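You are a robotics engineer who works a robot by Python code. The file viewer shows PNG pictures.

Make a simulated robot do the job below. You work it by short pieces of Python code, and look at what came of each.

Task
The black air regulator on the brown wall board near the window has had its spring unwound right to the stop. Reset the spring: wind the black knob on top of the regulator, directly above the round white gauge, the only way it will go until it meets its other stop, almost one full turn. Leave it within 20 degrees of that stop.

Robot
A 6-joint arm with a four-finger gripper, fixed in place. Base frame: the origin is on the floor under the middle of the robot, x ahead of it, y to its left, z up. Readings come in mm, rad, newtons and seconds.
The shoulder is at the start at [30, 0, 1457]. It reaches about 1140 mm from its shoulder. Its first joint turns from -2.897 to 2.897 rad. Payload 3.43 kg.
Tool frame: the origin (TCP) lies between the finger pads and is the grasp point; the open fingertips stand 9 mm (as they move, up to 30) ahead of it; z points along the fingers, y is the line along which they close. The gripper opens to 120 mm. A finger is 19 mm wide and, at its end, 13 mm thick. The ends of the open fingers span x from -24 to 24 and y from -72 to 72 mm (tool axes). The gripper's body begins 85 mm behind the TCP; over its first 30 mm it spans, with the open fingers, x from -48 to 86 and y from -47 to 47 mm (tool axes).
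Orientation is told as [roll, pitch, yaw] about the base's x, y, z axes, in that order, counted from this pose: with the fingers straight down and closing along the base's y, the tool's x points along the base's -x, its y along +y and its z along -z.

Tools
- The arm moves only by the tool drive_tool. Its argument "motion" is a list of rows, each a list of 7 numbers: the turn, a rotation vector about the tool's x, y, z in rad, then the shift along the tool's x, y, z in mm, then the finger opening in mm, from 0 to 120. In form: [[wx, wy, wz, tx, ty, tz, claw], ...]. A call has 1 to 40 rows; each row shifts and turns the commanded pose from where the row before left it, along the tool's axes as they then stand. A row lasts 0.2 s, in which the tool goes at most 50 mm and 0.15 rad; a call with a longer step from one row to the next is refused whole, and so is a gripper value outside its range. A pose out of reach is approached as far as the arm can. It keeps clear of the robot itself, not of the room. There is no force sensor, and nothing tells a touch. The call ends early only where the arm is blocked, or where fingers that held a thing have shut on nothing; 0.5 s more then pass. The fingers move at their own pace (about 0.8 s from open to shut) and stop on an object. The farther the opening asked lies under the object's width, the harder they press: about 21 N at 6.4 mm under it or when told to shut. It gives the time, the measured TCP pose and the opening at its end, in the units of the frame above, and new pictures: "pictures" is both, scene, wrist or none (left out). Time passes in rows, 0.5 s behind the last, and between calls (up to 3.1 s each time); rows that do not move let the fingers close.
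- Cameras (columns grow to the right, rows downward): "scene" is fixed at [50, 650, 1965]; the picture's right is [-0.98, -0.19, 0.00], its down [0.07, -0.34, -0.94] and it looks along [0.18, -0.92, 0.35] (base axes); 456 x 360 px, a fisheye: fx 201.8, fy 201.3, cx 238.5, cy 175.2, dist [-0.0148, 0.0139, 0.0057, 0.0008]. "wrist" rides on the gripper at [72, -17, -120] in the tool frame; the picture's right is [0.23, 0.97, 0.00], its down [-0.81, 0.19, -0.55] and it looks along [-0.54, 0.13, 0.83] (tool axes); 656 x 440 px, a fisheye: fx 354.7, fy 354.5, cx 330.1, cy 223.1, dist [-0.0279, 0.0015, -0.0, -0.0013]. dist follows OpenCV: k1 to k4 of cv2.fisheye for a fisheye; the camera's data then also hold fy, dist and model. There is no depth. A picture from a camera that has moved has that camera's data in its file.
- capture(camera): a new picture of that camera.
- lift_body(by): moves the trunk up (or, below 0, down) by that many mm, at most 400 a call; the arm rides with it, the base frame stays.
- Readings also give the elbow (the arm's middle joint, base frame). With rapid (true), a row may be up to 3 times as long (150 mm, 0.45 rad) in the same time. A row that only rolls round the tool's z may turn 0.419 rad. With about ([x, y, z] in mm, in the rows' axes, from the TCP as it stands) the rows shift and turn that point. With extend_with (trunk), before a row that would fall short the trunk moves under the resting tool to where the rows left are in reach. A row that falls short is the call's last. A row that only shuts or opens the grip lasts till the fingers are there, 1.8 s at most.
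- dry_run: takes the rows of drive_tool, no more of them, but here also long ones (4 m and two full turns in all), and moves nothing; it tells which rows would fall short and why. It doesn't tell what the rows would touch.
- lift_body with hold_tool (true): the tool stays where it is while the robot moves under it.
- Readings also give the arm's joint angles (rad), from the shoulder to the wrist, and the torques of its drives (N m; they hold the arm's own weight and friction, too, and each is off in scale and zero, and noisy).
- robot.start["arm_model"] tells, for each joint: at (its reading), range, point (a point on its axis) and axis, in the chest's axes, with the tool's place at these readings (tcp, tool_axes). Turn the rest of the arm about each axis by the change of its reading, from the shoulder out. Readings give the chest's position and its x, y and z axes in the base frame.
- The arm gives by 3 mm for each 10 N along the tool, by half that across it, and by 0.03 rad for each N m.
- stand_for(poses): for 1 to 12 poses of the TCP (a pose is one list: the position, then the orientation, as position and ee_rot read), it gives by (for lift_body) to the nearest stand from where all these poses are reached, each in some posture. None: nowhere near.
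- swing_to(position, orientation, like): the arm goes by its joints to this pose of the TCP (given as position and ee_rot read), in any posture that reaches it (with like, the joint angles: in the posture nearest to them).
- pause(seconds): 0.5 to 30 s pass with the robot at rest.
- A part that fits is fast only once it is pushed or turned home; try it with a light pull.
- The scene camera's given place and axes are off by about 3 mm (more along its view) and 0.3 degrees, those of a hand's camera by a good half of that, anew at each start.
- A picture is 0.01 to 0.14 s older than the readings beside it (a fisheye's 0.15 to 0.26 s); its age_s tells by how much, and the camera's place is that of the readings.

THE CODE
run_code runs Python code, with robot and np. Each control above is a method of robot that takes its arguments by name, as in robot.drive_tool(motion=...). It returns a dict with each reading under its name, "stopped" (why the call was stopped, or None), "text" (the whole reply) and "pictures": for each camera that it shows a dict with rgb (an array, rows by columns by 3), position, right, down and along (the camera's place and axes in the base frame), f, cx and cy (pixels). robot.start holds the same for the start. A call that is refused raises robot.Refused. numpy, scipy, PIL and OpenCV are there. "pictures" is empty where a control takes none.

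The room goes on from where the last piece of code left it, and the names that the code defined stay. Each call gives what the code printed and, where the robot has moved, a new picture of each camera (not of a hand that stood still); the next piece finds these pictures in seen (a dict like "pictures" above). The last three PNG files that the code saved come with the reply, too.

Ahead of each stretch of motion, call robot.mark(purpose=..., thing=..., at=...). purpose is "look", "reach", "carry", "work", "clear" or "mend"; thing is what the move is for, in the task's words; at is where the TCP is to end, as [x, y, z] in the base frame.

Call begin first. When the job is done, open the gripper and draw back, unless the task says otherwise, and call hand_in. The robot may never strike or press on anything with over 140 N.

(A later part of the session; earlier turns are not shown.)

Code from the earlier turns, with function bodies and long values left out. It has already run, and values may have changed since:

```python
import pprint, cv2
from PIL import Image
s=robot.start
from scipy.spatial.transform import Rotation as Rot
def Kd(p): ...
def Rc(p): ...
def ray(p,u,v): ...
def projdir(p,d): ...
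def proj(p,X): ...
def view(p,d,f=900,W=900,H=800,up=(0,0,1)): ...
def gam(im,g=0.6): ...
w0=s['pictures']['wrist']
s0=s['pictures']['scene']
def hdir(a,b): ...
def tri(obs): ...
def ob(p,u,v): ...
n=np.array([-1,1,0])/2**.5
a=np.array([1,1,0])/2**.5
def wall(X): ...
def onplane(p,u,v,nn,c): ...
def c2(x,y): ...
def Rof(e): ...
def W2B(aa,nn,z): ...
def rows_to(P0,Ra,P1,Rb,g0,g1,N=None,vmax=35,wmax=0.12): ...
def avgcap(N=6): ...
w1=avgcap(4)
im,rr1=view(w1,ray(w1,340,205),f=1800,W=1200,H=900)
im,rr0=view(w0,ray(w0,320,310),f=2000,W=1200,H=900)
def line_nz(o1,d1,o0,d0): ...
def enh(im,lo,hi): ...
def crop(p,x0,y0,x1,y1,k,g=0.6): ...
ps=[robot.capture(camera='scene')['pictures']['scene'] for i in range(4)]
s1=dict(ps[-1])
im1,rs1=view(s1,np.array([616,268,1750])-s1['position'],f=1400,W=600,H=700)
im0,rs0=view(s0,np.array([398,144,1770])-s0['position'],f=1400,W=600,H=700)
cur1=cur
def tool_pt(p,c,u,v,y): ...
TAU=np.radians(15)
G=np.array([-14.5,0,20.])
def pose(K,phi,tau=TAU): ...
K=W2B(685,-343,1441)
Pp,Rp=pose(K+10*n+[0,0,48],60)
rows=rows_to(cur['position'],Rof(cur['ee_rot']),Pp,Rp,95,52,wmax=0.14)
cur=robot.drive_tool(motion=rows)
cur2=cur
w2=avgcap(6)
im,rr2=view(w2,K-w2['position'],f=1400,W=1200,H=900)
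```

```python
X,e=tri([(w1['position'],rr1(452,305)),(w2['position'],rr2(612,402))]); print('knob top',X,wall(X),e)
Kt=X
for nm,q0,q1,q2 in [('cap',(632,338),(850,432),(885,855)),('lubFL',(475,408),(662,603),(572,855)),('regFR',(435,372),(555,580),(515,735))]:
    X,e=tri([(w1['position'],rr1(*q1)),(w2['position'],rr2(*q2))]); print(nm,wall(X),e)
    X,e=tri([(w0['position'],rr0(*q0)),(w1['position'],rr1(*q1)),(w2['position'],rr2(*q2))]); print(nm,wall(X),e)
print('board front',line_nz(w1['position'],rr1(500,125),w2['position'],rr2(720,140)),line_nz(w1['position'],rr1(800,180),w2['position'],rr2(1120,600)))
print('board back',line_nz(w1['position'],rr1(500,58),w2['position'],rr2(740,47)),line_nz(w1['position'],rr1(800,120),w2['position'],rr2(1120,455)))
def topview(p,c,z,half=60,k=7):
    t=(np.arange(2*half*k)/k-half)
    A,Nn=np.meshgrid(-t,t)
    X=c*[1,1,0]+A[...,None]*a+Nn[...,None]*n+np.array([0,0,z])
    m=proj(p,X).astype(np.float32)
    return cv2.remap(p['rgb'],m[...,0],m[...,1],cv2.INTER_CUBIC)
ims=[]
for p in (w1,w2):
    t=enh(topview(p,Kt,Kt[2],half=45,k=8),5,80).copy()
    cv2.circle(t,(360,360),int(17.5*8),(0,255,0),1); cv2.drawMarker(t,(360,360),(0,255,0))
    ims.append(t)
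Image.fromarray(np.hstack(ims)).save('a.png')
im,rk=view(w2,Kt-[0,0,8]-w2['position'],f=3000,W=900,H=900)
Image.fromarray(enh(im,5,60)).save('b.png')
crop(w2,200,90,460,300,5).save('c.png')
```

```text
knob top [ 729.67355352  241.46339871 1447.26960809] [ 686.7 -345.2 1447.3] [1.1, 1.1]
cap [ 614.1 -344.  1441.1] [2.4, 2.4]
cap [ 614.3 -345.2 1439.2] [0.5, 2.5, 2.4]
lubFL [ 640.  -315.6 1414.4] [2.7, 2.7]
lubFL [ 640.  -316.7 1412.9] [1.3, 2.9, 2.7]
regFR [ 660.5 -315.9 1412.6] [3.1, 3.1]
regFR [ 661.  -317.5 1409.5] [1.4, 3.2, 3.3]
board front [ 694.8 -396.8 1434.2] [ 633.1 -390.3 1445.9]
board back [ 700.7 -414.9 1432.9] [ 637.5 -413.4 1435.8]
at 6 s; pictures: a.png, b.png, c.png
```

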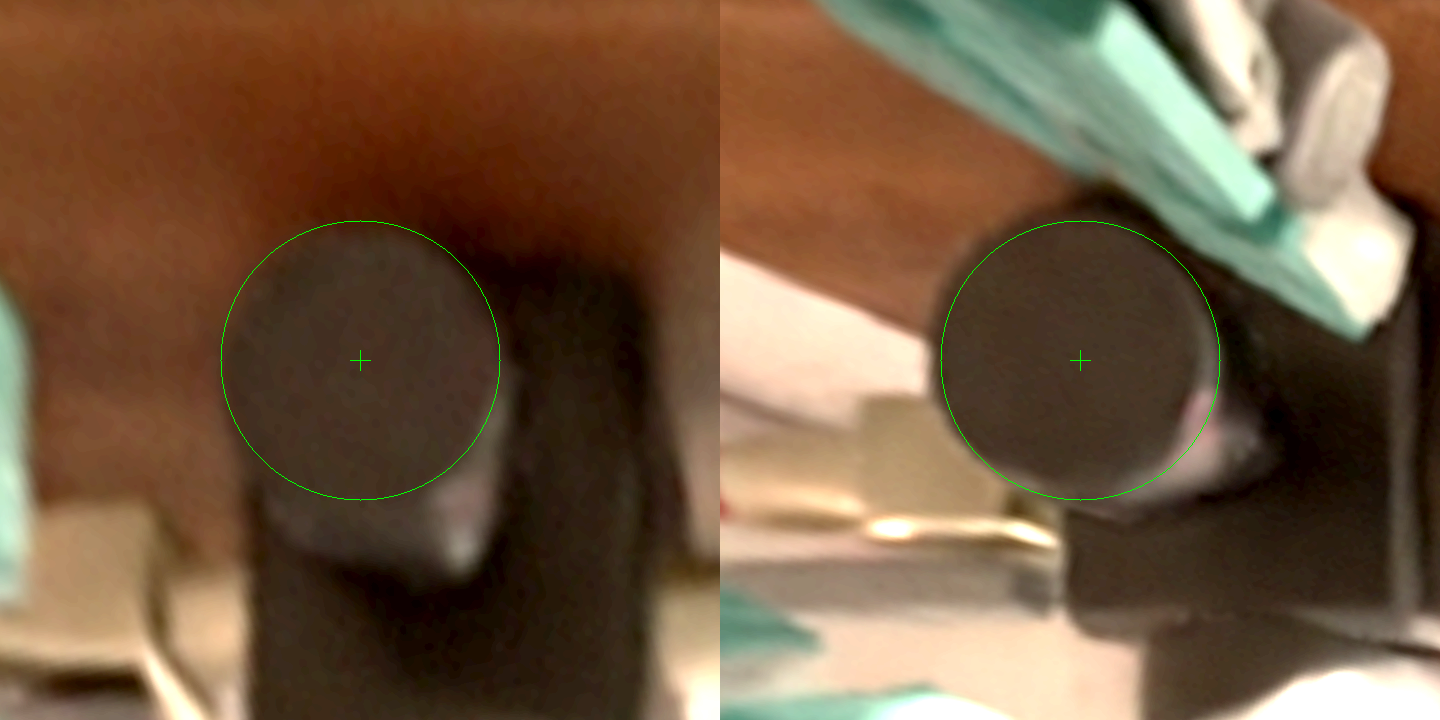

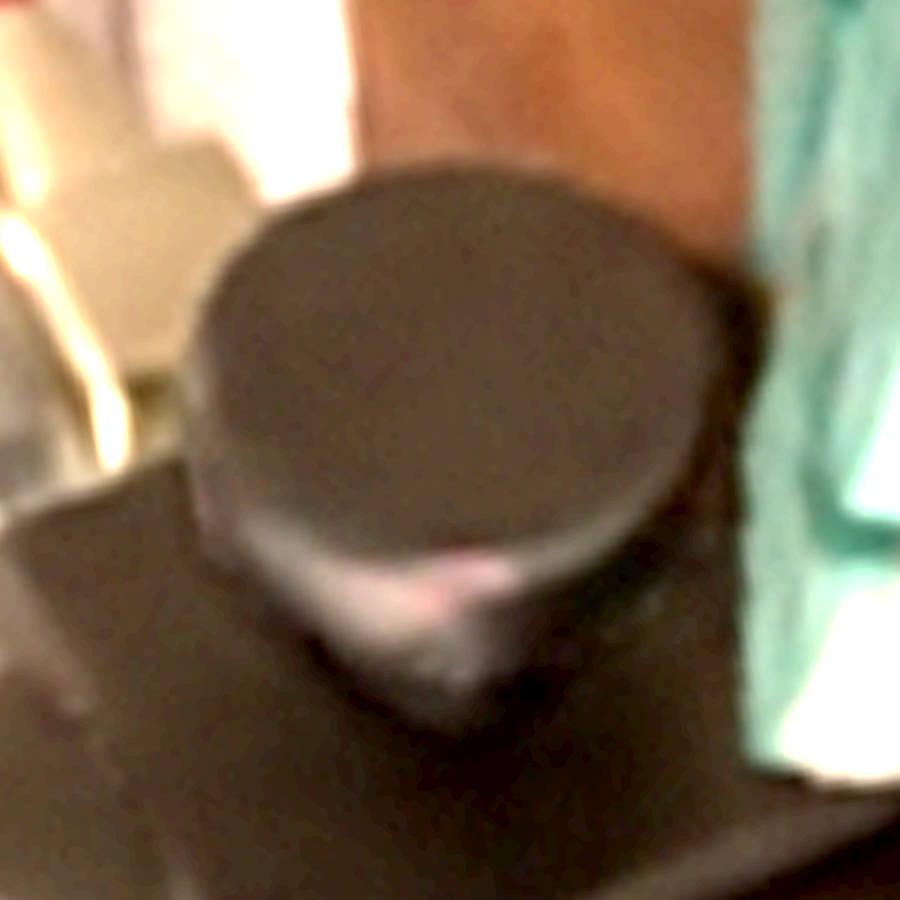

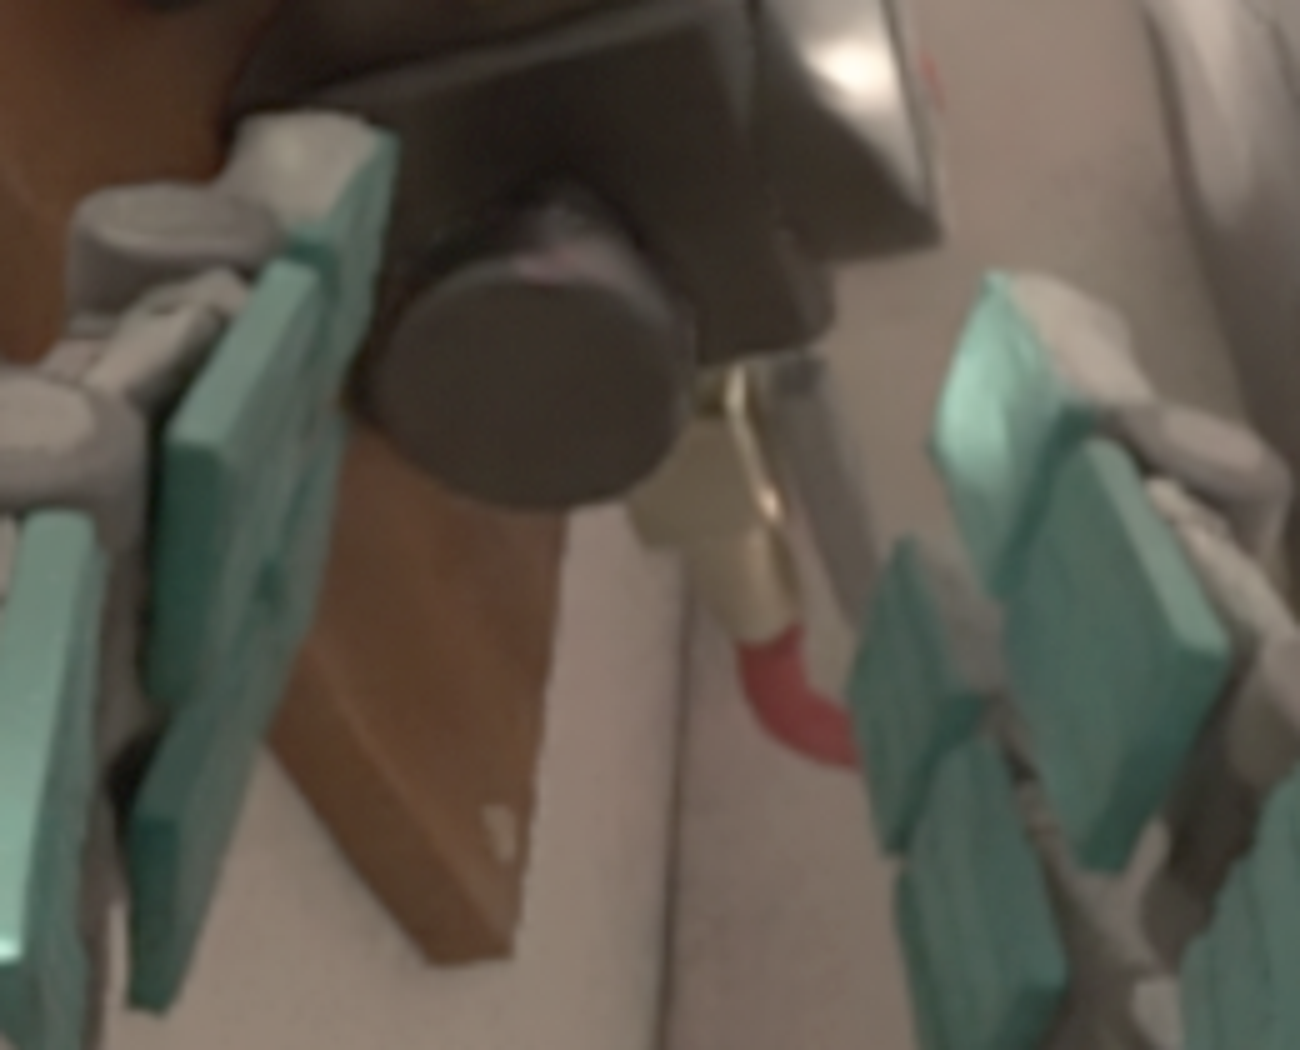

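```python
from scipy.optimize import least_squares
views=[(w0,s),(w1,cur1),(w2,cur2)]
for p,c in views: print(np.round(Rof(c['ee_rot']).T@Rc(p),4).T.tolist())
Rm=Rot.from_matrix([Rof(c['ee_rot']).T@Rc(p) for p,c in views]).mean().as_matrix(); tm=np.array([72,-17,-120.])
def mk(pos,R):
    q={k:w0[k] for k in ('f','fy','cx','cy','dist')}; q.update(position=pos,right=R[:,0],down=R[:,1],along=R[:,2]); return q
pads=[]
for q,ix in zip([(232,78),(170,235),(128,338),(60,480)],range(4)): pads.append((1,1,ix,399.5+q[0]/5,149.5+q[1]/5))
for q,ix in zip([(697,68),(682,268),(665,372),(660,530)],range(4)): pads.append((1,-1,ix,84.5+q[0]/5,99.5+q[1]/5))
for q,ix in zip([(990,275),(932,445),(900,540),(848,695)],range(4)): pads.append((2,1,ix,199.5+q[0]/5,89.5+q[1]/5))
pads.append((2,-1,0,199.5+400/5,89.5+135/5))
rrs=[rr0,rr1,rr2]
feat={'knob':(None,(452,305),(612,402)),'cap':((632,338),(850,432),(885,855)),'lubFL':((475,408),(662,603),(572,855)),'regFR':((435,372),(555,580),(515,735)),
'lubFR':((597,540),(945,668),None),'lubBR':((820,432),(1005,382),None),'regFL':((325,275),(283,505),(385,492)),'lubBL':(None,(745,320),(965,668))}
names=list(feat); ob2=[(j,i,projdir(views[i][0],rrs[i](*q))) for j,k in enumerate(names) for i,q in enumerate(feat[k]) if q]
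X0=np.array([tri([(views[i][0]['position'],rrs[i](*q)) for i,q in enumerate(feat[k]) if q])[0] for k in names])
def unpack(x):
    t=tm+x[:3]; R=Rot.from_rotvec(x[3:6]).as_matrix()@Rm
    poses=[(np.array(c['position'])+x[11+6*i:14+6*i],Rot.from_rotvec(x[14+6*i:17+6*i]).as_matrix()@Rof(c['ee_rot'])) for i,(p,c) in enumerate(views)]
    return t,R,poses,x[29:].reshape(-1,3)
def res(x):
    t,R,poses,XX=unpack(x); r=[x[:3]/1.8,x[3:6]/0.003,[(x[6]-23)/1.5,(x[7]-6)/1.5,x[10]/0.7,(x[9]-28)/1.5]]
    cam=mk(t,R)
    for vi,sg,ix,u,v in pads:
        P=[[x[6],x[7],-x[7],-x[6]][ix],sg*(views[vi][1]['width']/2+x[10]),x[7+vi]]
        r.append((proj(cam,P)-[u,v])/1.0)
    for i,(P,Rr) in enumerate(poses):
        r.append(x[11+6*i:14+6*i]/1.2); r.append(x[14+6*i:17+6*i]/0.002); r.append((P+Rr@tm-views[i][0]['position'])/1.2)
    for j,i,uv in ob2:
        P,Rr=poses[i]; r.append((proj(mk(P+Rr@t,Rr@R),XX[j])-uv)/1.0)
    return np.concatenate(r)
x0=np.r_[np.zeros(6),23,6,18,28,0,np.zeros(18),X0.ravel()]
sol=least_squares(res,x0,x_scale='jac',loss='soft_l1'); tC,RC,poses,XX=unpack(sol.x)
print(sol.cost,tC,np.round(sol.x[3:11],3)); print(np.round(sol.x[11:29].reshape(3,6),3))
for k,X in zip(names,XX): print(k,wall(X))
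P,Rr=poses[2]; print('knob top in tool',Rr.T@(XX[0]-P))
cams=[mk(P+Rr@tC,Rr@RC) for P,Rr in poses]
def rfix(i,q): return cams[i]['position'],Rc(cams[i])@Rc(views[i][0]).T@rrs[i](*q)
for nn in (-380,-385,-390):
    print([wall(o+d*(nn-o@n)/(d@n)) for o,d in (rfix(0,(950,370)),rfix(1,(800,180)),rfix(1,(500,125)),rfix(2,(1120,600)),rfix(2,(720,140)))])
for nn in (-398,-403,-408):
    print([wall(o+d*(nn-o@n)/(d@n)) for o,d in (rfix(0,(1000,345)),rfix(1,(800,120)),rfix(1,(500,58)),rfix(2,(1120,455)),rfix(2,(740,47)))])
```

```text
[[0.2328, 0.9725, 0.0003], [-0.8103, 0.1941, -0.553], [-0.5377, 0.1286, 0.8331]]
[[0.2302, 0.9731, 0.0007], [-0.8114, 0.1923, -0.552], [-0.5373, 0.1265, 0.8339]]
[[0.2301, 0.9731, 0.0003], [-0.8119, 0.1922, -0.5511], [-0.5363, 0.1266, 0.8344]]
16.27303923426682 [  70.67474028  -15.6768158  -120.62850871] [-1.0000e-03 -2.0000e-03 -2.0000e-03  2.3212e+01  5.4340e+00  1.9039e+01
  2.7900e+01  7.0500e-01]
[[ 2.034e+00  8.670e-01 -3.170e-01  0.000e+00 -1.000e-03  0.000e+00]
 [ 5.200e-02  1.263e+00 -1.490e-01  0.000e+00 -0.000e+00  1.000e-03]
 [ 1.750e-01 -1.760e-01 -8.870e-01 -0.000e+00  0.000e+00 -0.000e+00]]
knob [ 689.  -346.2 1445.9]
cap [ 615.4 -345.1 1441.2]
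lubFL [ 641.1 -316.2 1415.6]
regFR [ 662.1 -317.  1412.4]
lubFR [ 588.9 -318.1 1413.9]
lubBR [ 589.2 -381.4 1414.3]
regFL [ 716.  -316.6 1408.8]
lubBL [ 642.1 -382.6 1413.3]
knob top in tool [-15.3917504   -9.84679922  63.20628652]
[array([ 549.7, -380. , 1461.6]), array([ 634.7, -380. , 1462.1]), array([ 690.5, -380. , 1458.5]), array([ 623.9, -380. , 1460.9]), array([ 719.3, -380. , 1458.9])]
[array([ 554.5, -385. , 1456. ]), array([ 635.3, -385. , 1456. ]), array([ 692.5, -385. , 1452.3]), array([ 626.6, -385. , 1453.4]), array([ 727.1, -385. , 1451.4])]
[array([ 559.2, -390. , 1450.4]), array([ 635.9, -390. , 1450. ]), array([ 694.4, -390. , 1446.2]), array([ 629.4, -390. , 1445.9]), array([ 734.9, -390. , 1443.8])]
[array([ 553.5, -398. , 1457.6]), array([ 638.4, -398. , 1457. ]), array([ 696.6, -398. , 1455.7]), array([ 643.6, -398. , 1455.7]), array([ 743.7, -398. , 1454.6])]
[array([ 557.9, -403. , 1452.3]), array([ 639.1, -403. , 1451.3]), array([ 698.5, -403. , 1450. ]), array([ 646.8, -403. , 1449.2]), array([ 751.3, -403. , 1448.1])]
[array([ 562.4, -408. , 1447. ]), array([ 639.7, -408. , 1445.6]), array([ 700.4, -408. , 1444.3]), array([ 650. , -408. , 1442.7]), array([ 759. , -408. , 1441.5])]
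at 6 s; pictures: none, as the robot has not moved
```

```python
G=np.array([-15.5,0,19.])
K=XX[0]-[0,0,7]
P,Rr=poses[2]
dK=Rr.T@(K-P)-G; print(dK)
dK[1]+=0.7
N=8; t=np.linspace(0,1,N+1); sm=lambda t:3*np.clip(t,0,1)**2-2*np.clip(t,0,1)**3
path=np.stack([dK[0]*sm(t),dK[1]*sm(t/0.55),dK[2]*sm(t)],1)
rows=[[0,0,0,*map(float,path[i+1]-path[i]),43.] for i in range(N)]
robot.mark(purpose='reach',thing='black knob on top of the regulator',at=[float(x) for x in P+Rr@dK])
cur=robot.drive_tool(motion=rows); print(cur['text'])
cur3=cur; w3=avgcap(6)
def fixcam(p,c):
    R=Rof(c['ee_rot']); P=0.5*(np.array(c['position'])+p['position']-R@tm)
    q=mk(P+R@tC,R@RC); q['rgb']=p['rgb']; q['P']=P; q['R']=R; return q
def overlay(q,Kt,box=(230,130,450,300),k=6,g=0.5):
    im=np.array(crop(q,*box,k,g)); th=np.linspace(0,2*np.pi,48)
    for dz,col in ((0,(0,255,0)),(-16,(255,255,0))):
        uv=proj(q,Kt+np.stack([17.5*np.cos(th),17.5*np.sin(th),dz+0*th],1))
        for u,v in uv: cv2.circle(im,(int((u+.5-box[0])*k),int((v+.5-box[1])*k)),1,col,-1)
    return Image.fromarray(im)
q3=fixcam(w3,cur3); print(q3['R'].T@(K-q3['P']))
overlay(q3,XX[0]).save('a.png')
```

```text
[ 1.92462653 -9.86489966 50.96649711]
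t: 7.8
position: [711.9, 237.2, 1456.1]
ee_rot: [0.003, -0.263, 0.263]
width: 42.6
joint angles: [-0.34, 0.483, 0.0, 1.923, -0.017, 1.306, 0.082]
joint torques: [-1.37, -39.92, -0.39, -13.87, -0.09, -0.62, -0.09]
elbow: [212.7, 63.9, 1822.5]
joints allow a turn about the tool's z of: [2.793, -2.967]
trunk travel left (down, up): [-444.0, 96.0]
chest position: [3.7, 2.6, 1456.3]
chest axes: [[1.0, 0.0, -0.0033], [0.0, 1.0, -0.0016], [0.0033, 0.0016, 1.0]]
[-15.22042229  -1.03180882  20.62030811]
at 8 s; pictures: scene, wrist, a.png
```

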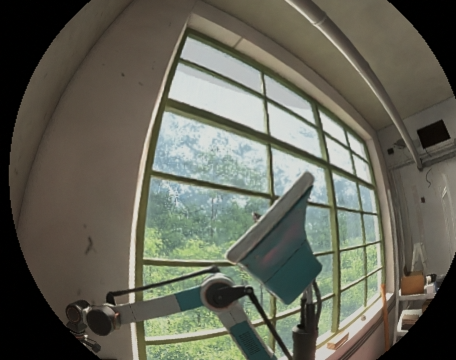

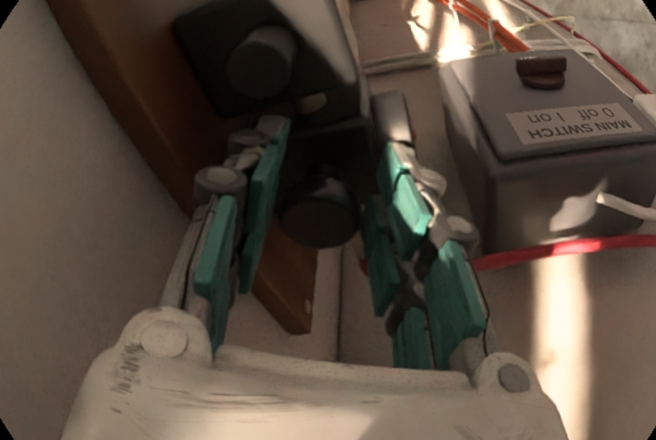

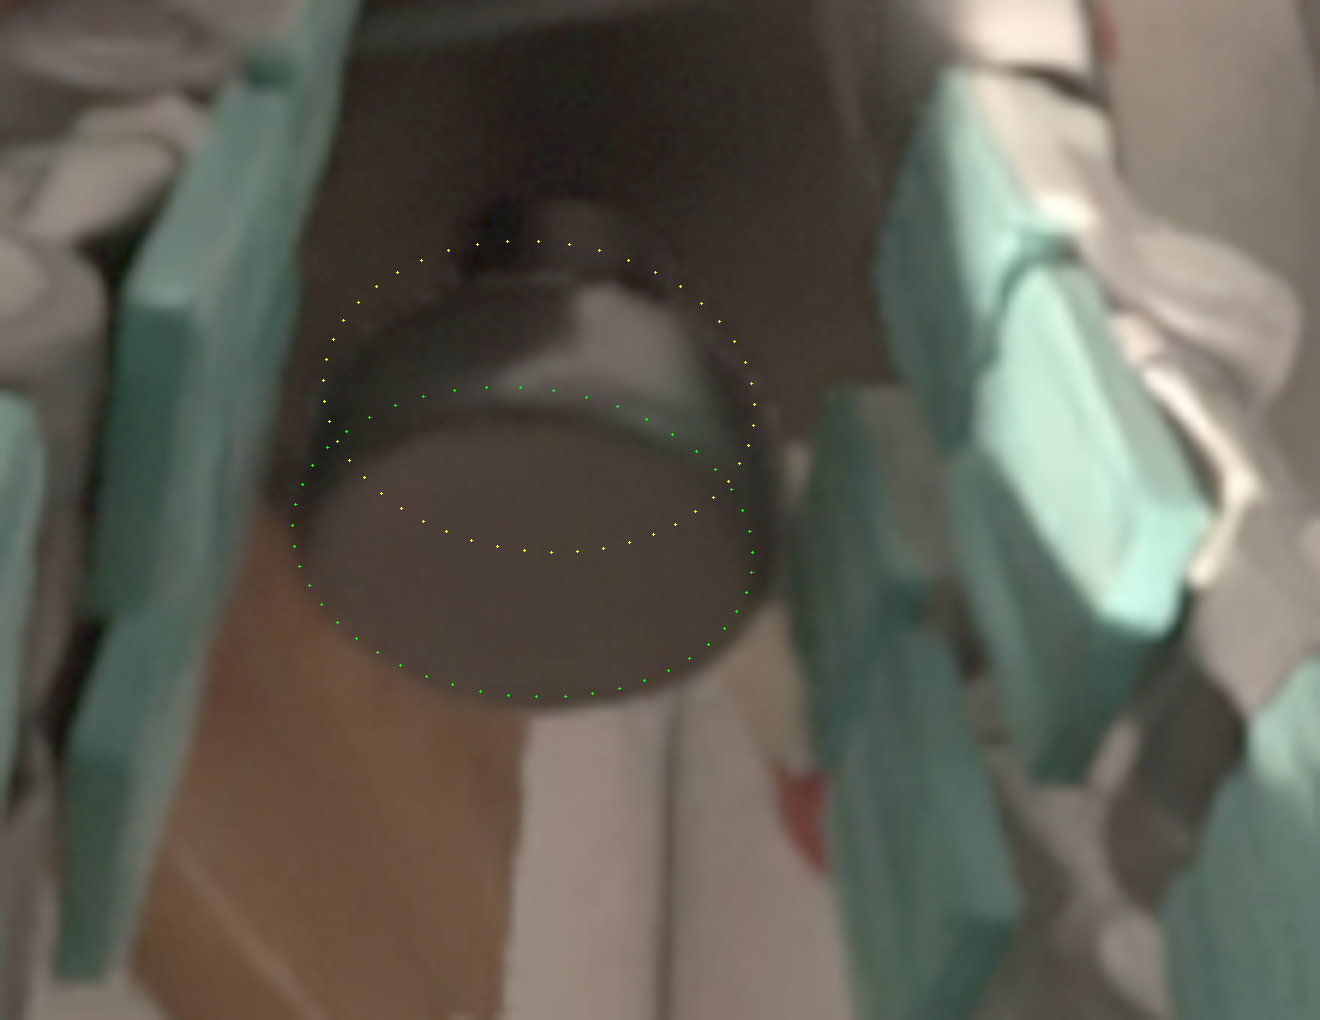

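```python
Gk=[-15.5,0.,20.]
axd=Rof([0,-TAU,0]).T@np.array([0,0,-1.]); print(axd)
def turn_rows(deg,g,wmax=0.14,N=None):
    th=np.radians(deg)
    if N is None: N=max(3,int(np.ceil(abs(th)/wmax+1.7)))
    w=np.minimum(1,np.minimum(np.arange(N)+1,N-np.arange(N))/2.6); w=w/w.sum()*th
    return [[*map(float,axd*x),0,0,0,float(g)] for x in w]
def at(phi): return [float(x) for x in pose(K,phi)[0]]
def phi_of(c):
    y=Rof(c['ee_rot'])[:,1]; return np.degrees(np.arctan2(y[1],y[0]))-45
robot.mark(purpose='reach',thing='black knob on top of the regulator',at=at(60))
cur=robot.drive_tool(motion=[[0,0,0,0,0,0,28.]]); print(cur['text'])
cur4=cur; w4=avgcap(6); q4=fixcam(w4,cur4)
if 31<cur['width']<40:
    robot.mark(purpose='work',thing='black knob on top of the regulator',at=at(45))
    cur=robot.drive_tool(motion=turn_rows(-15*-1,28,N=4),about=Gk); print(cur['text'],phi_of(cur))
    cur5=cur; w5=avgcap(6); q5=fixcam(w5,cur5)
    Image.fromarray(np.hstack([enh(np.array(crop(q,260,150,390,265,6,1)),3,60) for q in (q4,q5)])).save('a.png')
```

```text
[0.25881905 0.         0.96592583]
t: 8.6
position: [711.6, 237.2, 1456.4]
ee_rot: [0.001, -0.261, 0.263]
width: 37.0
joint angles: [-0.34, 0.483, 0.0, 1.923, -0.019, 1.307, 0.082]
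joint torques: [-2.07, -39.71, -0.59, -13.62, 0.11, -0.77, -0.2]
elbow: [213.0, 63.7, 1826.0]
joints allow a turn about the tool's z of: [2.793, -2.967]
trunk travel left (down, up): [-444.0, 96.0]
chest position: [3.6, 2.5, 1456.3]
chest axes: [[1.0, 0.0, -0.0032], [0.0, 1.0, -0.0016], [0.0032, 0.0016, 1.0]]
t: 9.8
position: [711.9, 242.7, 1454.5]
ee_rot: [0.002, -0.263, 0.0]
width: 37.0
joint angles: [-0.372, 0.494, 0.0, 1.918, -0.094, 1.323, 0.382]
joint torques: [-0.33, -38.8, -0.4, -13.67, -0.21, -1.13, -0.12]
elbow: [215.8, 75.3, 1827.2]
joints allow a turn about the tool's z of: [2.618, -3.316]
trunk travel left (down, up): [-444.0, 96.0]
chest position: [4.4, 3.0, 1456.1]
chest axes: [[1.0, 0.0, -0.0027], [0.0, 1.0, -0.0018], [0.0027, 0.0018, 1.0]] 45.02979138561149
at 10 s; pictures: scene, wrist, a.png
```

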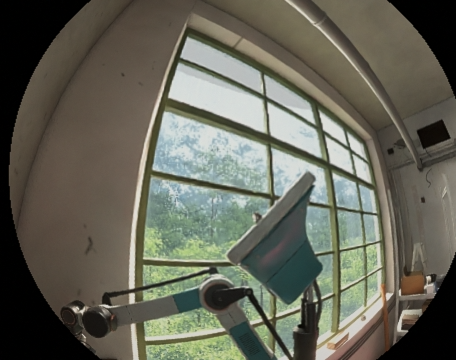

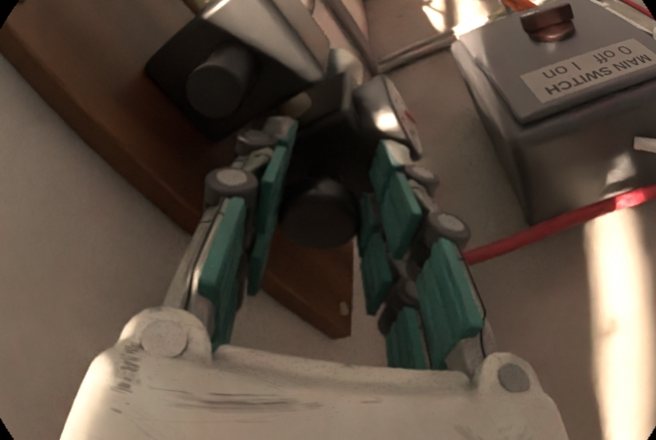

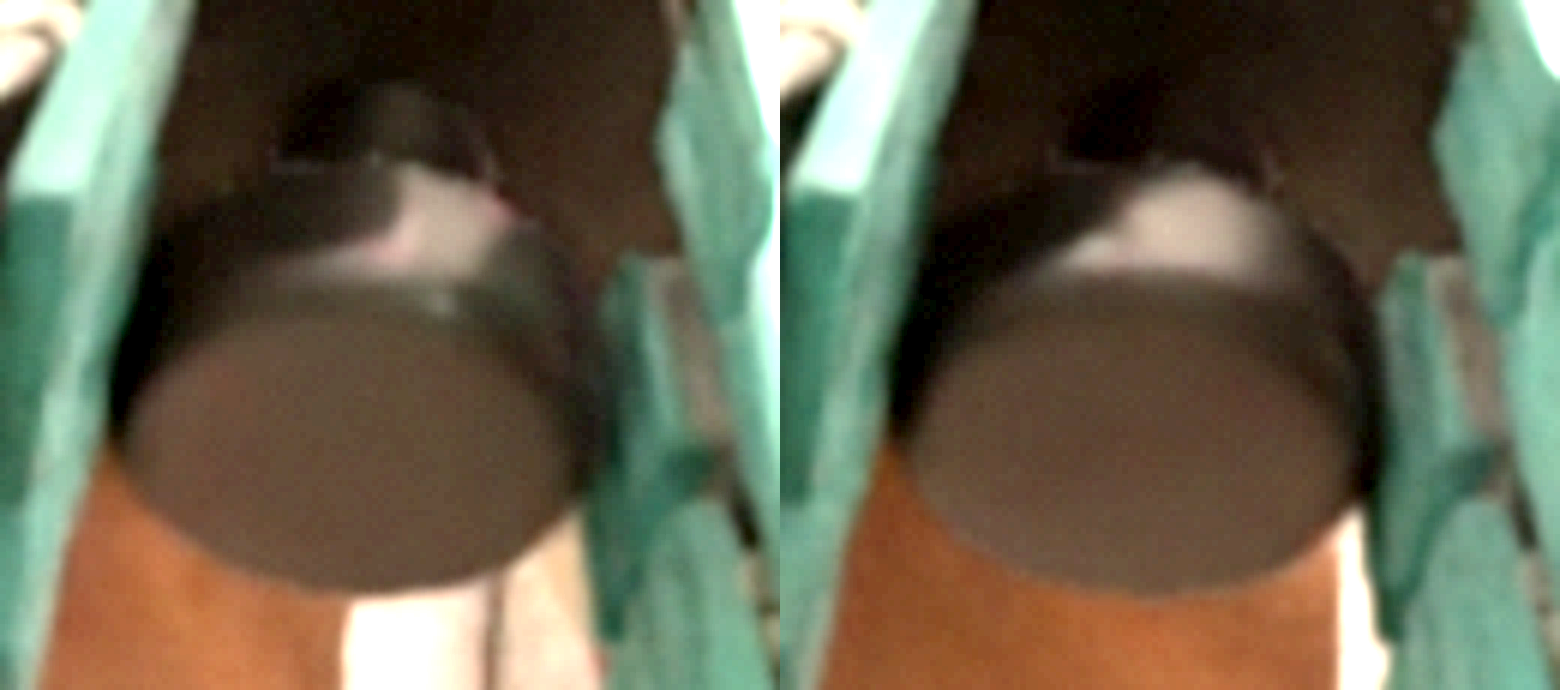

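```python
def torq(N=12):
    T=[]
    for i in range(N):
        r=robot.capture(camera='wrist')
        if 'joint torques' not in r: return None
        T.append(r['joint torques'])
    return np.round(np.mean(T,0),2),np.round(np.std(T,0),2)
print(torq())
rows=turn_rows(105,28); print(len(rows),max(np.linalg.norm(r[:3]) for r in rows))
print(robot.dry_run(motion=rows,about=Gk)['text'])
robot.mark(purpose='work',thing='black knob on top of the regulator',at=at(-60))
cur=robot.drive_tool(motion=rows,about=Gk); print(cur['text'],phi_of(cur))
cur6=cur; w6=avgcap(8); q6=fixcam(w6,cur6); print(torq())
def kn(qs,hi=60): return Image.fromarray(np.hstack([enh(np.array(crop(q,260,150,390,265,6,1)),3,hi) for q in qs]))
kn([q5,q6]).save('a.png')
for q in (q3,q4,q5,q6): print(wall(q['P']+q['R']@Gk))
```

```text
None
15 0.1377095045648705
every row is in reach
t: 14.0
position: [735.5, 261.9, 1455.1]
ee_rot: [-0.003, -0.264, -1.836]
width: 37.0
joint angles: [-0.419, 0.817, 0.0, 1.696, -0.204, 1.735, 2.238]
joint torques: [-2.05, -48.75, -0.01, -14.61, -0.42, -0.23, -0.08]
elbow: [305.7, 122.5, 1741.1]
joints allow a turn about the tool's z of: [0.698, -5.236]
trunk travel left (down, up): [-444.0, 96.0]
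chest position: [6.0, 3.3, 1457.9]
chest axes: [[1.0, -0.0001, -0.0037], [0.0001, 1.0, -0.0018], [0.0037, 0.0018, 1.0]] -60.23990428879391
None
[ 689.6 -345.4 1439.6]
[ 689.3 -345.1 1439.9]
[ 690.  -346.2 1439.6]
[ 688.1 -345.1 1440.2]
at 15 s; pictures: scene, wrist, a.png
```

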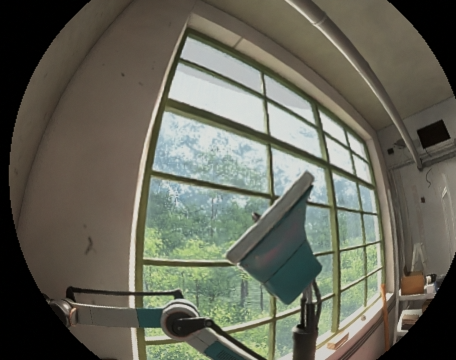

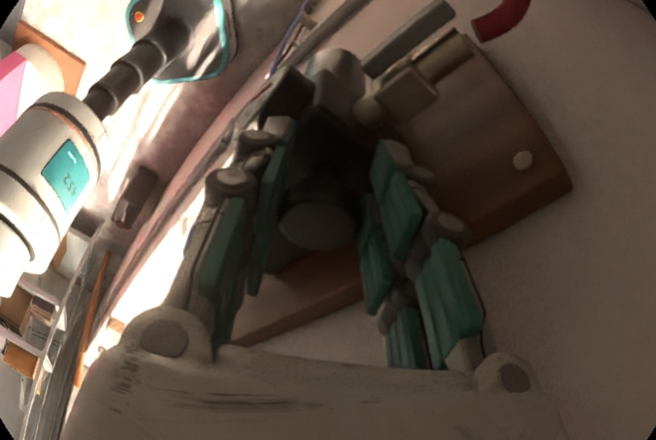

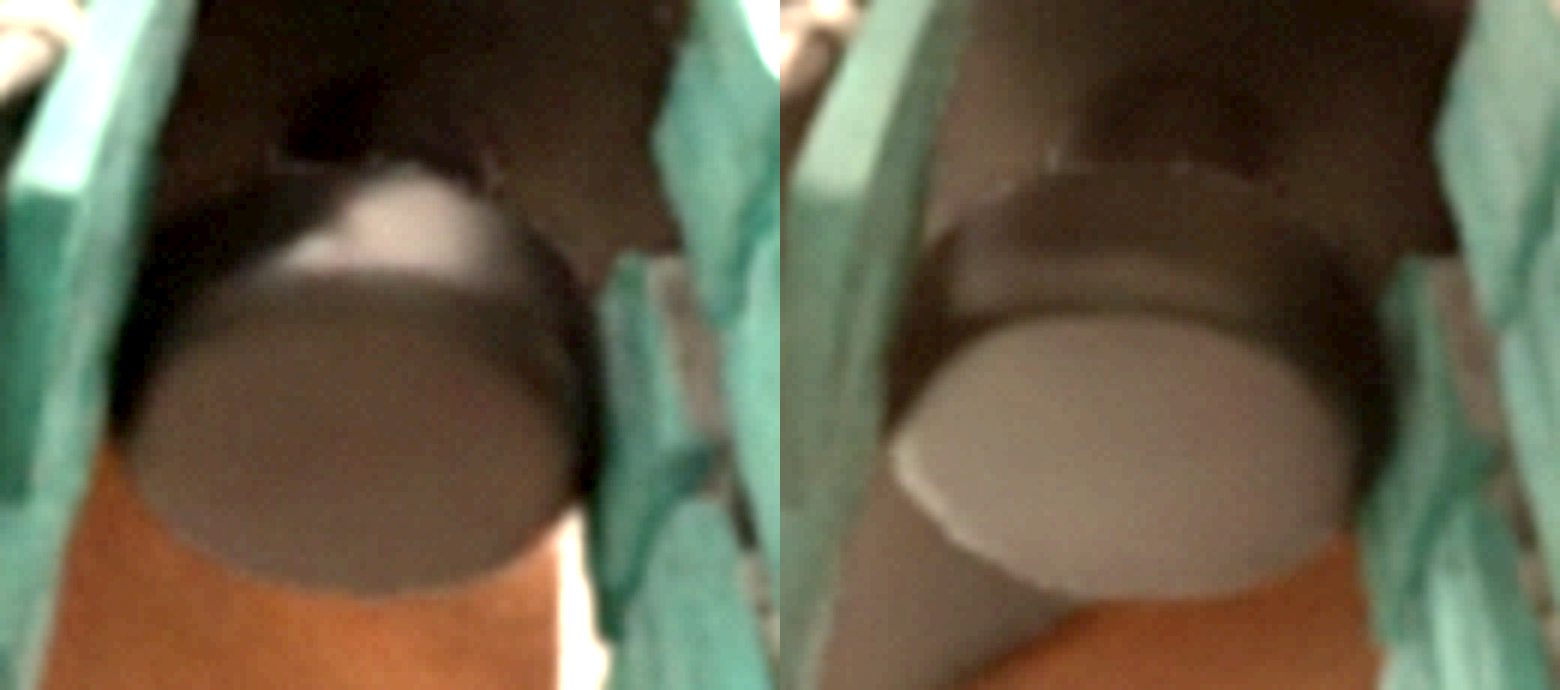

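```python
def avgf(N):
    ps=[robot.capture(camera='wrist') for i in range(N)]
    print({k:v for k,v in ps[-1].items() if k!='pictures'})
    A=np.array([q['pictures']['wrist']['rgb'] for q in ps],np.float32)
    print('noise',A[:,210:235,305:335].std(0).mean(),A[:,210:235,305:335].mean())
    return A.mean(0)
f6=avgf(30)
def hp(im,box=(265,150,380,260),k=6,gain=60,s1=0.9,s2=4):
    g=np.array(im,np.float32).mean(2)
    d=cv2.GaussianBlur(g,(0,0),s1)-cv2.GaussianBlur(g,(0,0),s2)
    d=d[box[1]:box[3],box[0]:box[2]]
    return cv2.resize(np.clip(128+gain*d,0,255).astype(np.uint8),None,fx=k,fy=k,interpolation=cv2.INTER_CUBIC)
Image.fromarray(np.vstack([np.hstack([hp(w3['rgb'],s2=2.5),hp(w4['rgb'],s2=2.5)]),np.hstack([hp(w5['rgb'],s2=2.5),hp(f6,s2=2.5)])])).save('a.png')
Image.fromarray(enh(cv2.resize(f6[130:270,250:400],None,fx=7,fy=7,interpolation=cv2.INTER_CUBIC),5,45)).save('b.png')
```

```text
{'stopped': None, 'text': 'taken', 'taken': ''}
noise 1.6487776 22.769955
at 16 s; pictures: a.png, b.png
```

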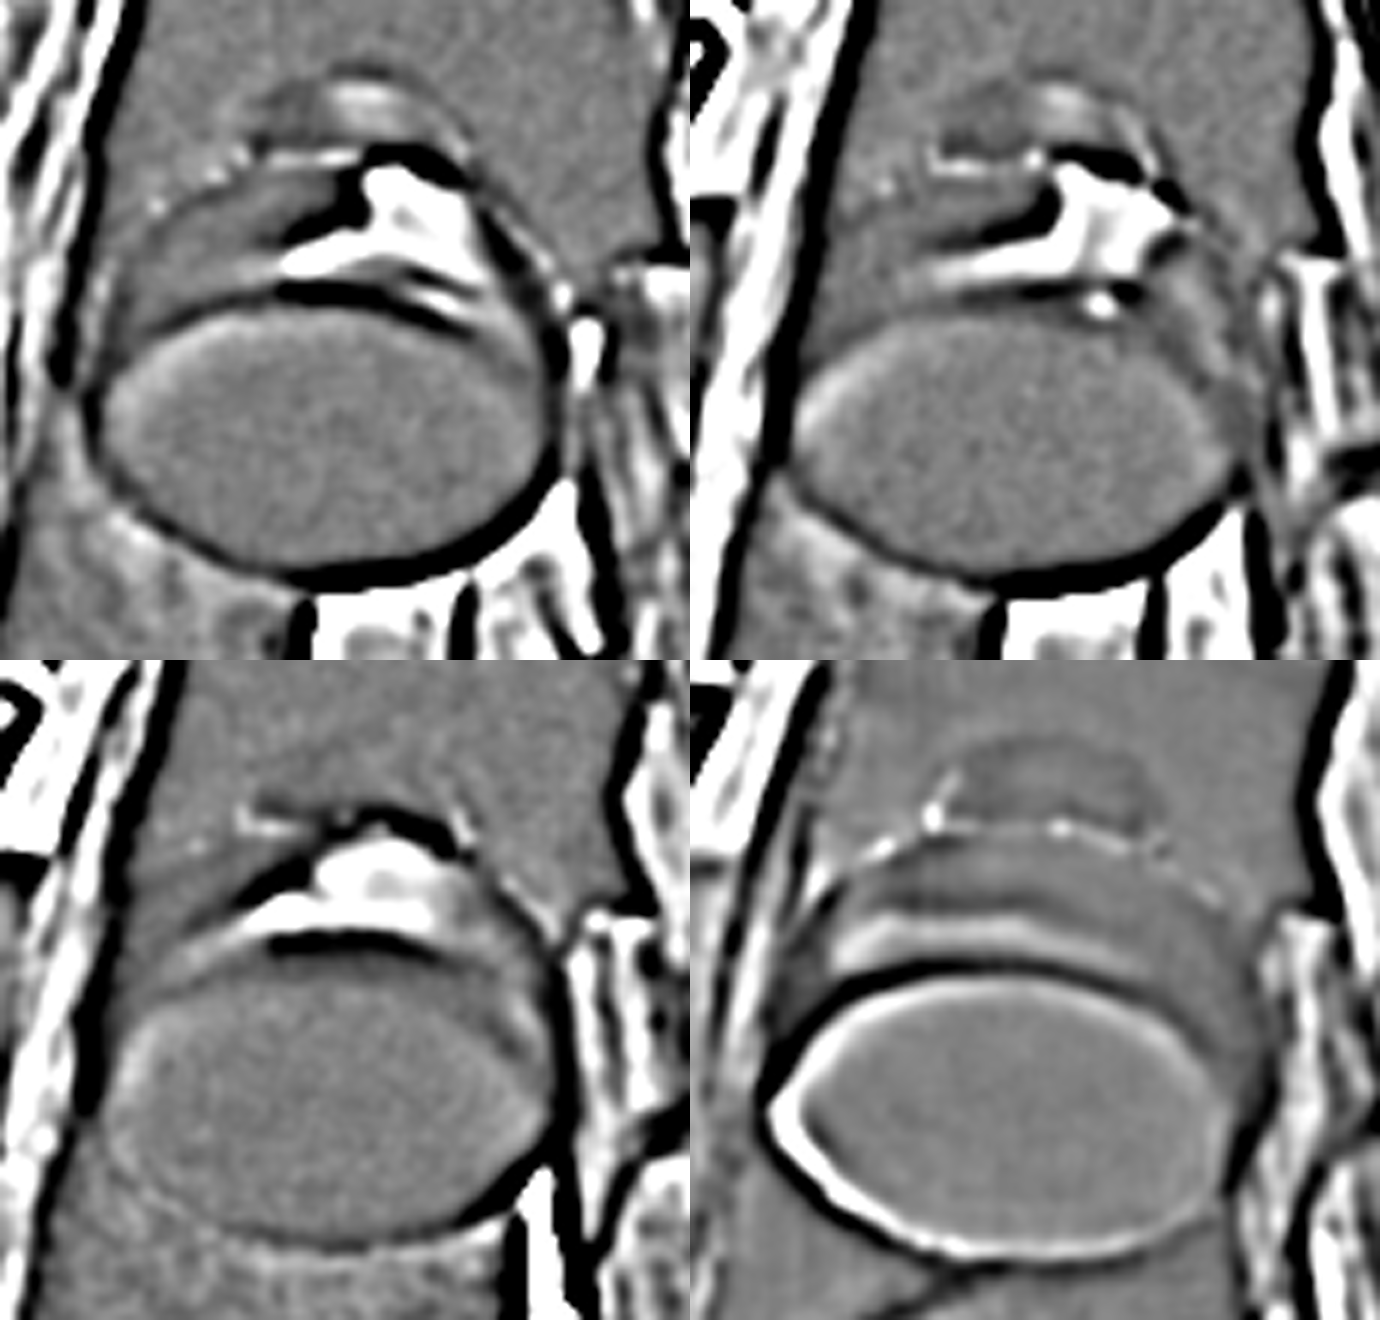

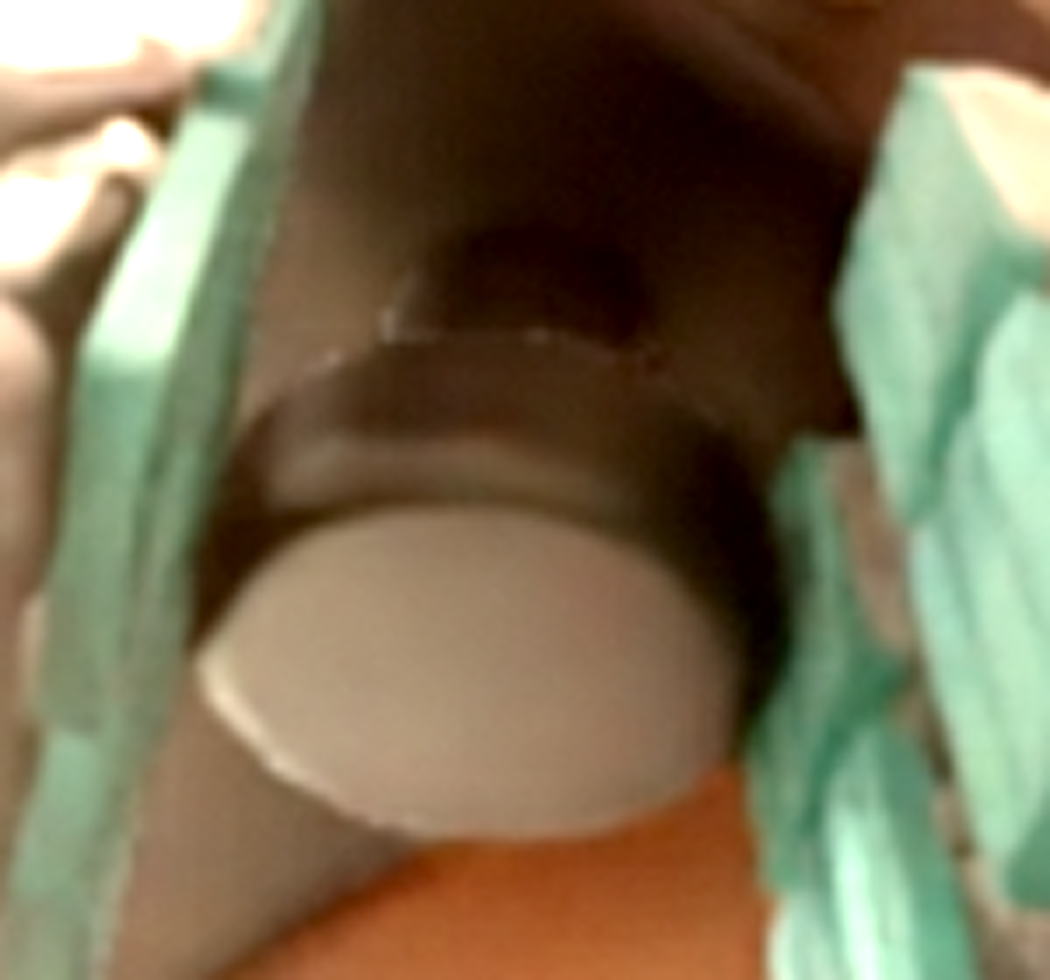

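```python
def brief(c): print(c['t'],c['stopped'],'phi %.2f'%phi_of(c),'w',c['width'],'T',c['joint torques'],'G',wall(np.array(c['position'])+Rof(c['ee_rot'])@Gk))
robot.mark(purpose='reach',thing='black knob on top of the regulator',at=at(60))
cur=robot.drive_tool(motion=[[0,0,0,0,0,0,43.5]],about=Gk); brief(cur)
assert cur['width']>41
cur=robot.drive_tool(motion=turn_rows(-120,43.5,wmax=0.145),about=Gk); brief(cur)
cur7=cur; w7=avgcap(4); q7=fixcam(w7,cur7)
assert cur['stopped'] is None and abs(phi_of(cur)-60)<2
cur=robot.drive_tool(motion=[[0,0,0,0,0,0,28.]]); brief(cur)
cur8=cur; w8=avgcap(4); q8=fixcam(w8,cur8)
assert 35<cur['width']<39
robot.mark(purpose='work',thing='black knob on top of the regulator',at=at(-60))
cur=robot.drive_tool(motion=turn_rows(120,28,wmax=0.145),about=Gk); brief(cur)
cur9=cur; w9=avgcap(8); q9=fixcam(w9,cur9)
Image.fromarray(np.vstack([np.array(kn([q7,q8])),np.array(kn([q6,q9]))])).save('a.png')
```

```text
16.6 None phi -60.15 w 44.4 T [-1.51, -49.93, -0.44, -13.67, -0.46, 0.55, -0.13] G [ 688.4 -345.  1440.3]
20.5 None phi 60.04 w 44.4 T [-1.85, -40.1, -0.38, -13.91, 0.02, -0.9, -0.07] G [ 687.4 -345.9 1440.7]
21.2 None phi 60.16 w 37.6 T [0.35, -40.3, -0.51, -14.03, -0.52, -0.54, -0.1] G [ 689.3 -345.6 1440.5]
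24.9 None phi -60.17 w 37.6 T [-3.35, -49.31, -0.66, -14.05, -0.4, -1.78, -0.24] G [ 686.5 -346.1 1441.4]
at 26 s; pictures: scene, wrist, a.png
```

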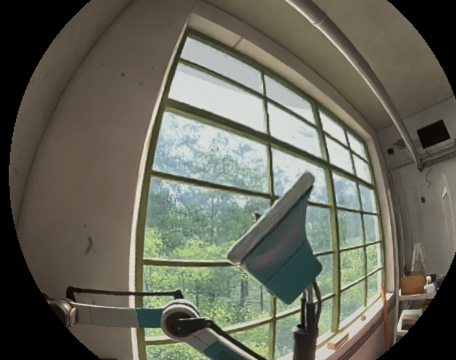

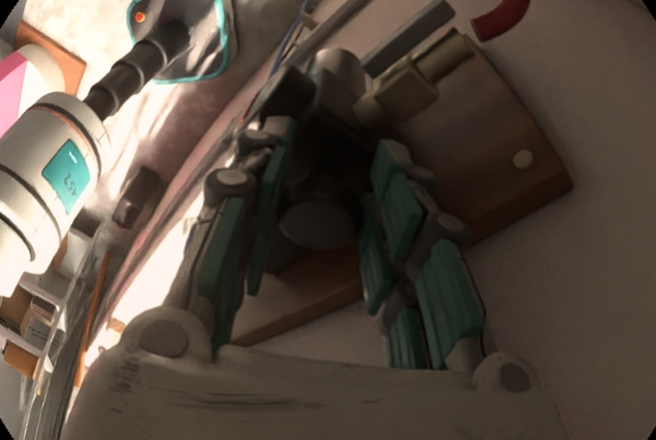

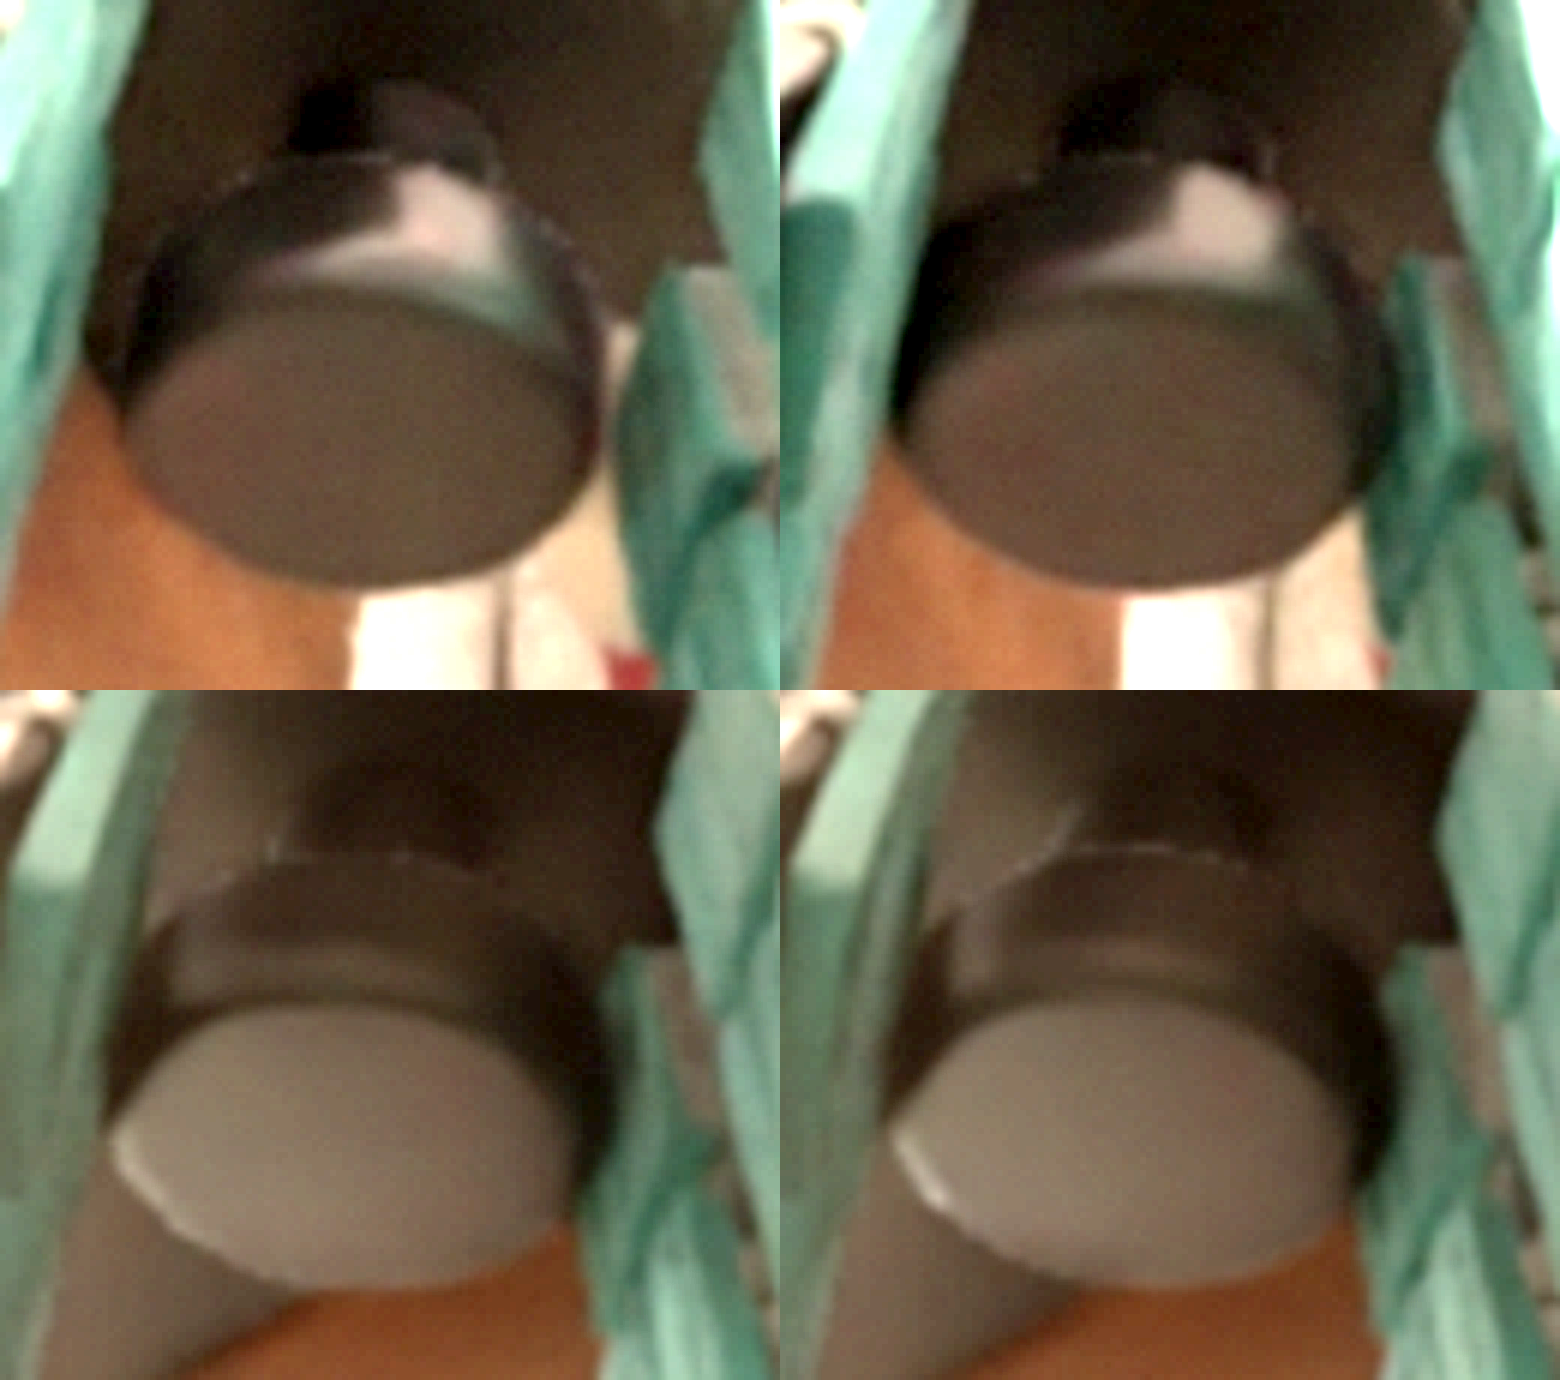

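```python
robot.mark(purpose='reach',thing='black knob on top of the regulator',at=at(60))
cur=robot.drive_tool(motion=[[0,0,0,0,0,0,43.5]]+turn_rows(-120,43.5,wmax=0.145),about=Gk); brief(cur)
assert cur['stopped'] is None and abs(phi_of(cur)-60)<2
cur=robot.drive_tool(motion=[[0,0,0,0,0,0,28.]]); brief(cur)
assert 35<cur['width']<39
cur10=cur; w10=avgcap(3); q10=fixcam(w10,cur10)
robot.mark(purpose='work',thing='black knob on top of the regulator',at=at(-45))
log=[]; tot=240
for d in (78,14,14,14):
    cur=robot.drive_tool(motion=turn_rows(d,28,wmax=0.145),about=Gk); tot+=d; print(tot,end=' '); brief(cur); log.append(cur)
    if cur['stopped'] or abs(cur['joint torques'][6]+0.09)>0.33: break
cur11=cur; w11=avgcap(6); q11=fixcam(w11,cur11)
kn([q10,q11]).save('a.png')
```

```text
30.2 None phi 60.06 w 43.3 T [-1.91, -40.4, -0.44, -13.57, -0.04, -0.75, -0.03] G [ 686.9 -344.  1440. ]
30.7 None phi 60.20 w 37.6 T [-1.75, -39.56, -0.59, -13.0, -0.42, -0.24, 0.0] G [ 686.9 -343.5 1440.3]
318 33.4 None phi -18.01 w 37.6 T [-1.01, -44.94, -0.7, -13.82, -0.74, -1.32, -0.13] G [ 689.1 -344.3 1439.9]
332 34.6 None phi -31.39 w 37.6 T [-2.89, -44.58, -1.0, -13.03, 0.07, -0.68, 0.28] G [ 686.9 -346.9 1441.7]
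at 35 s; pictures: scene, wrist, a.png
```

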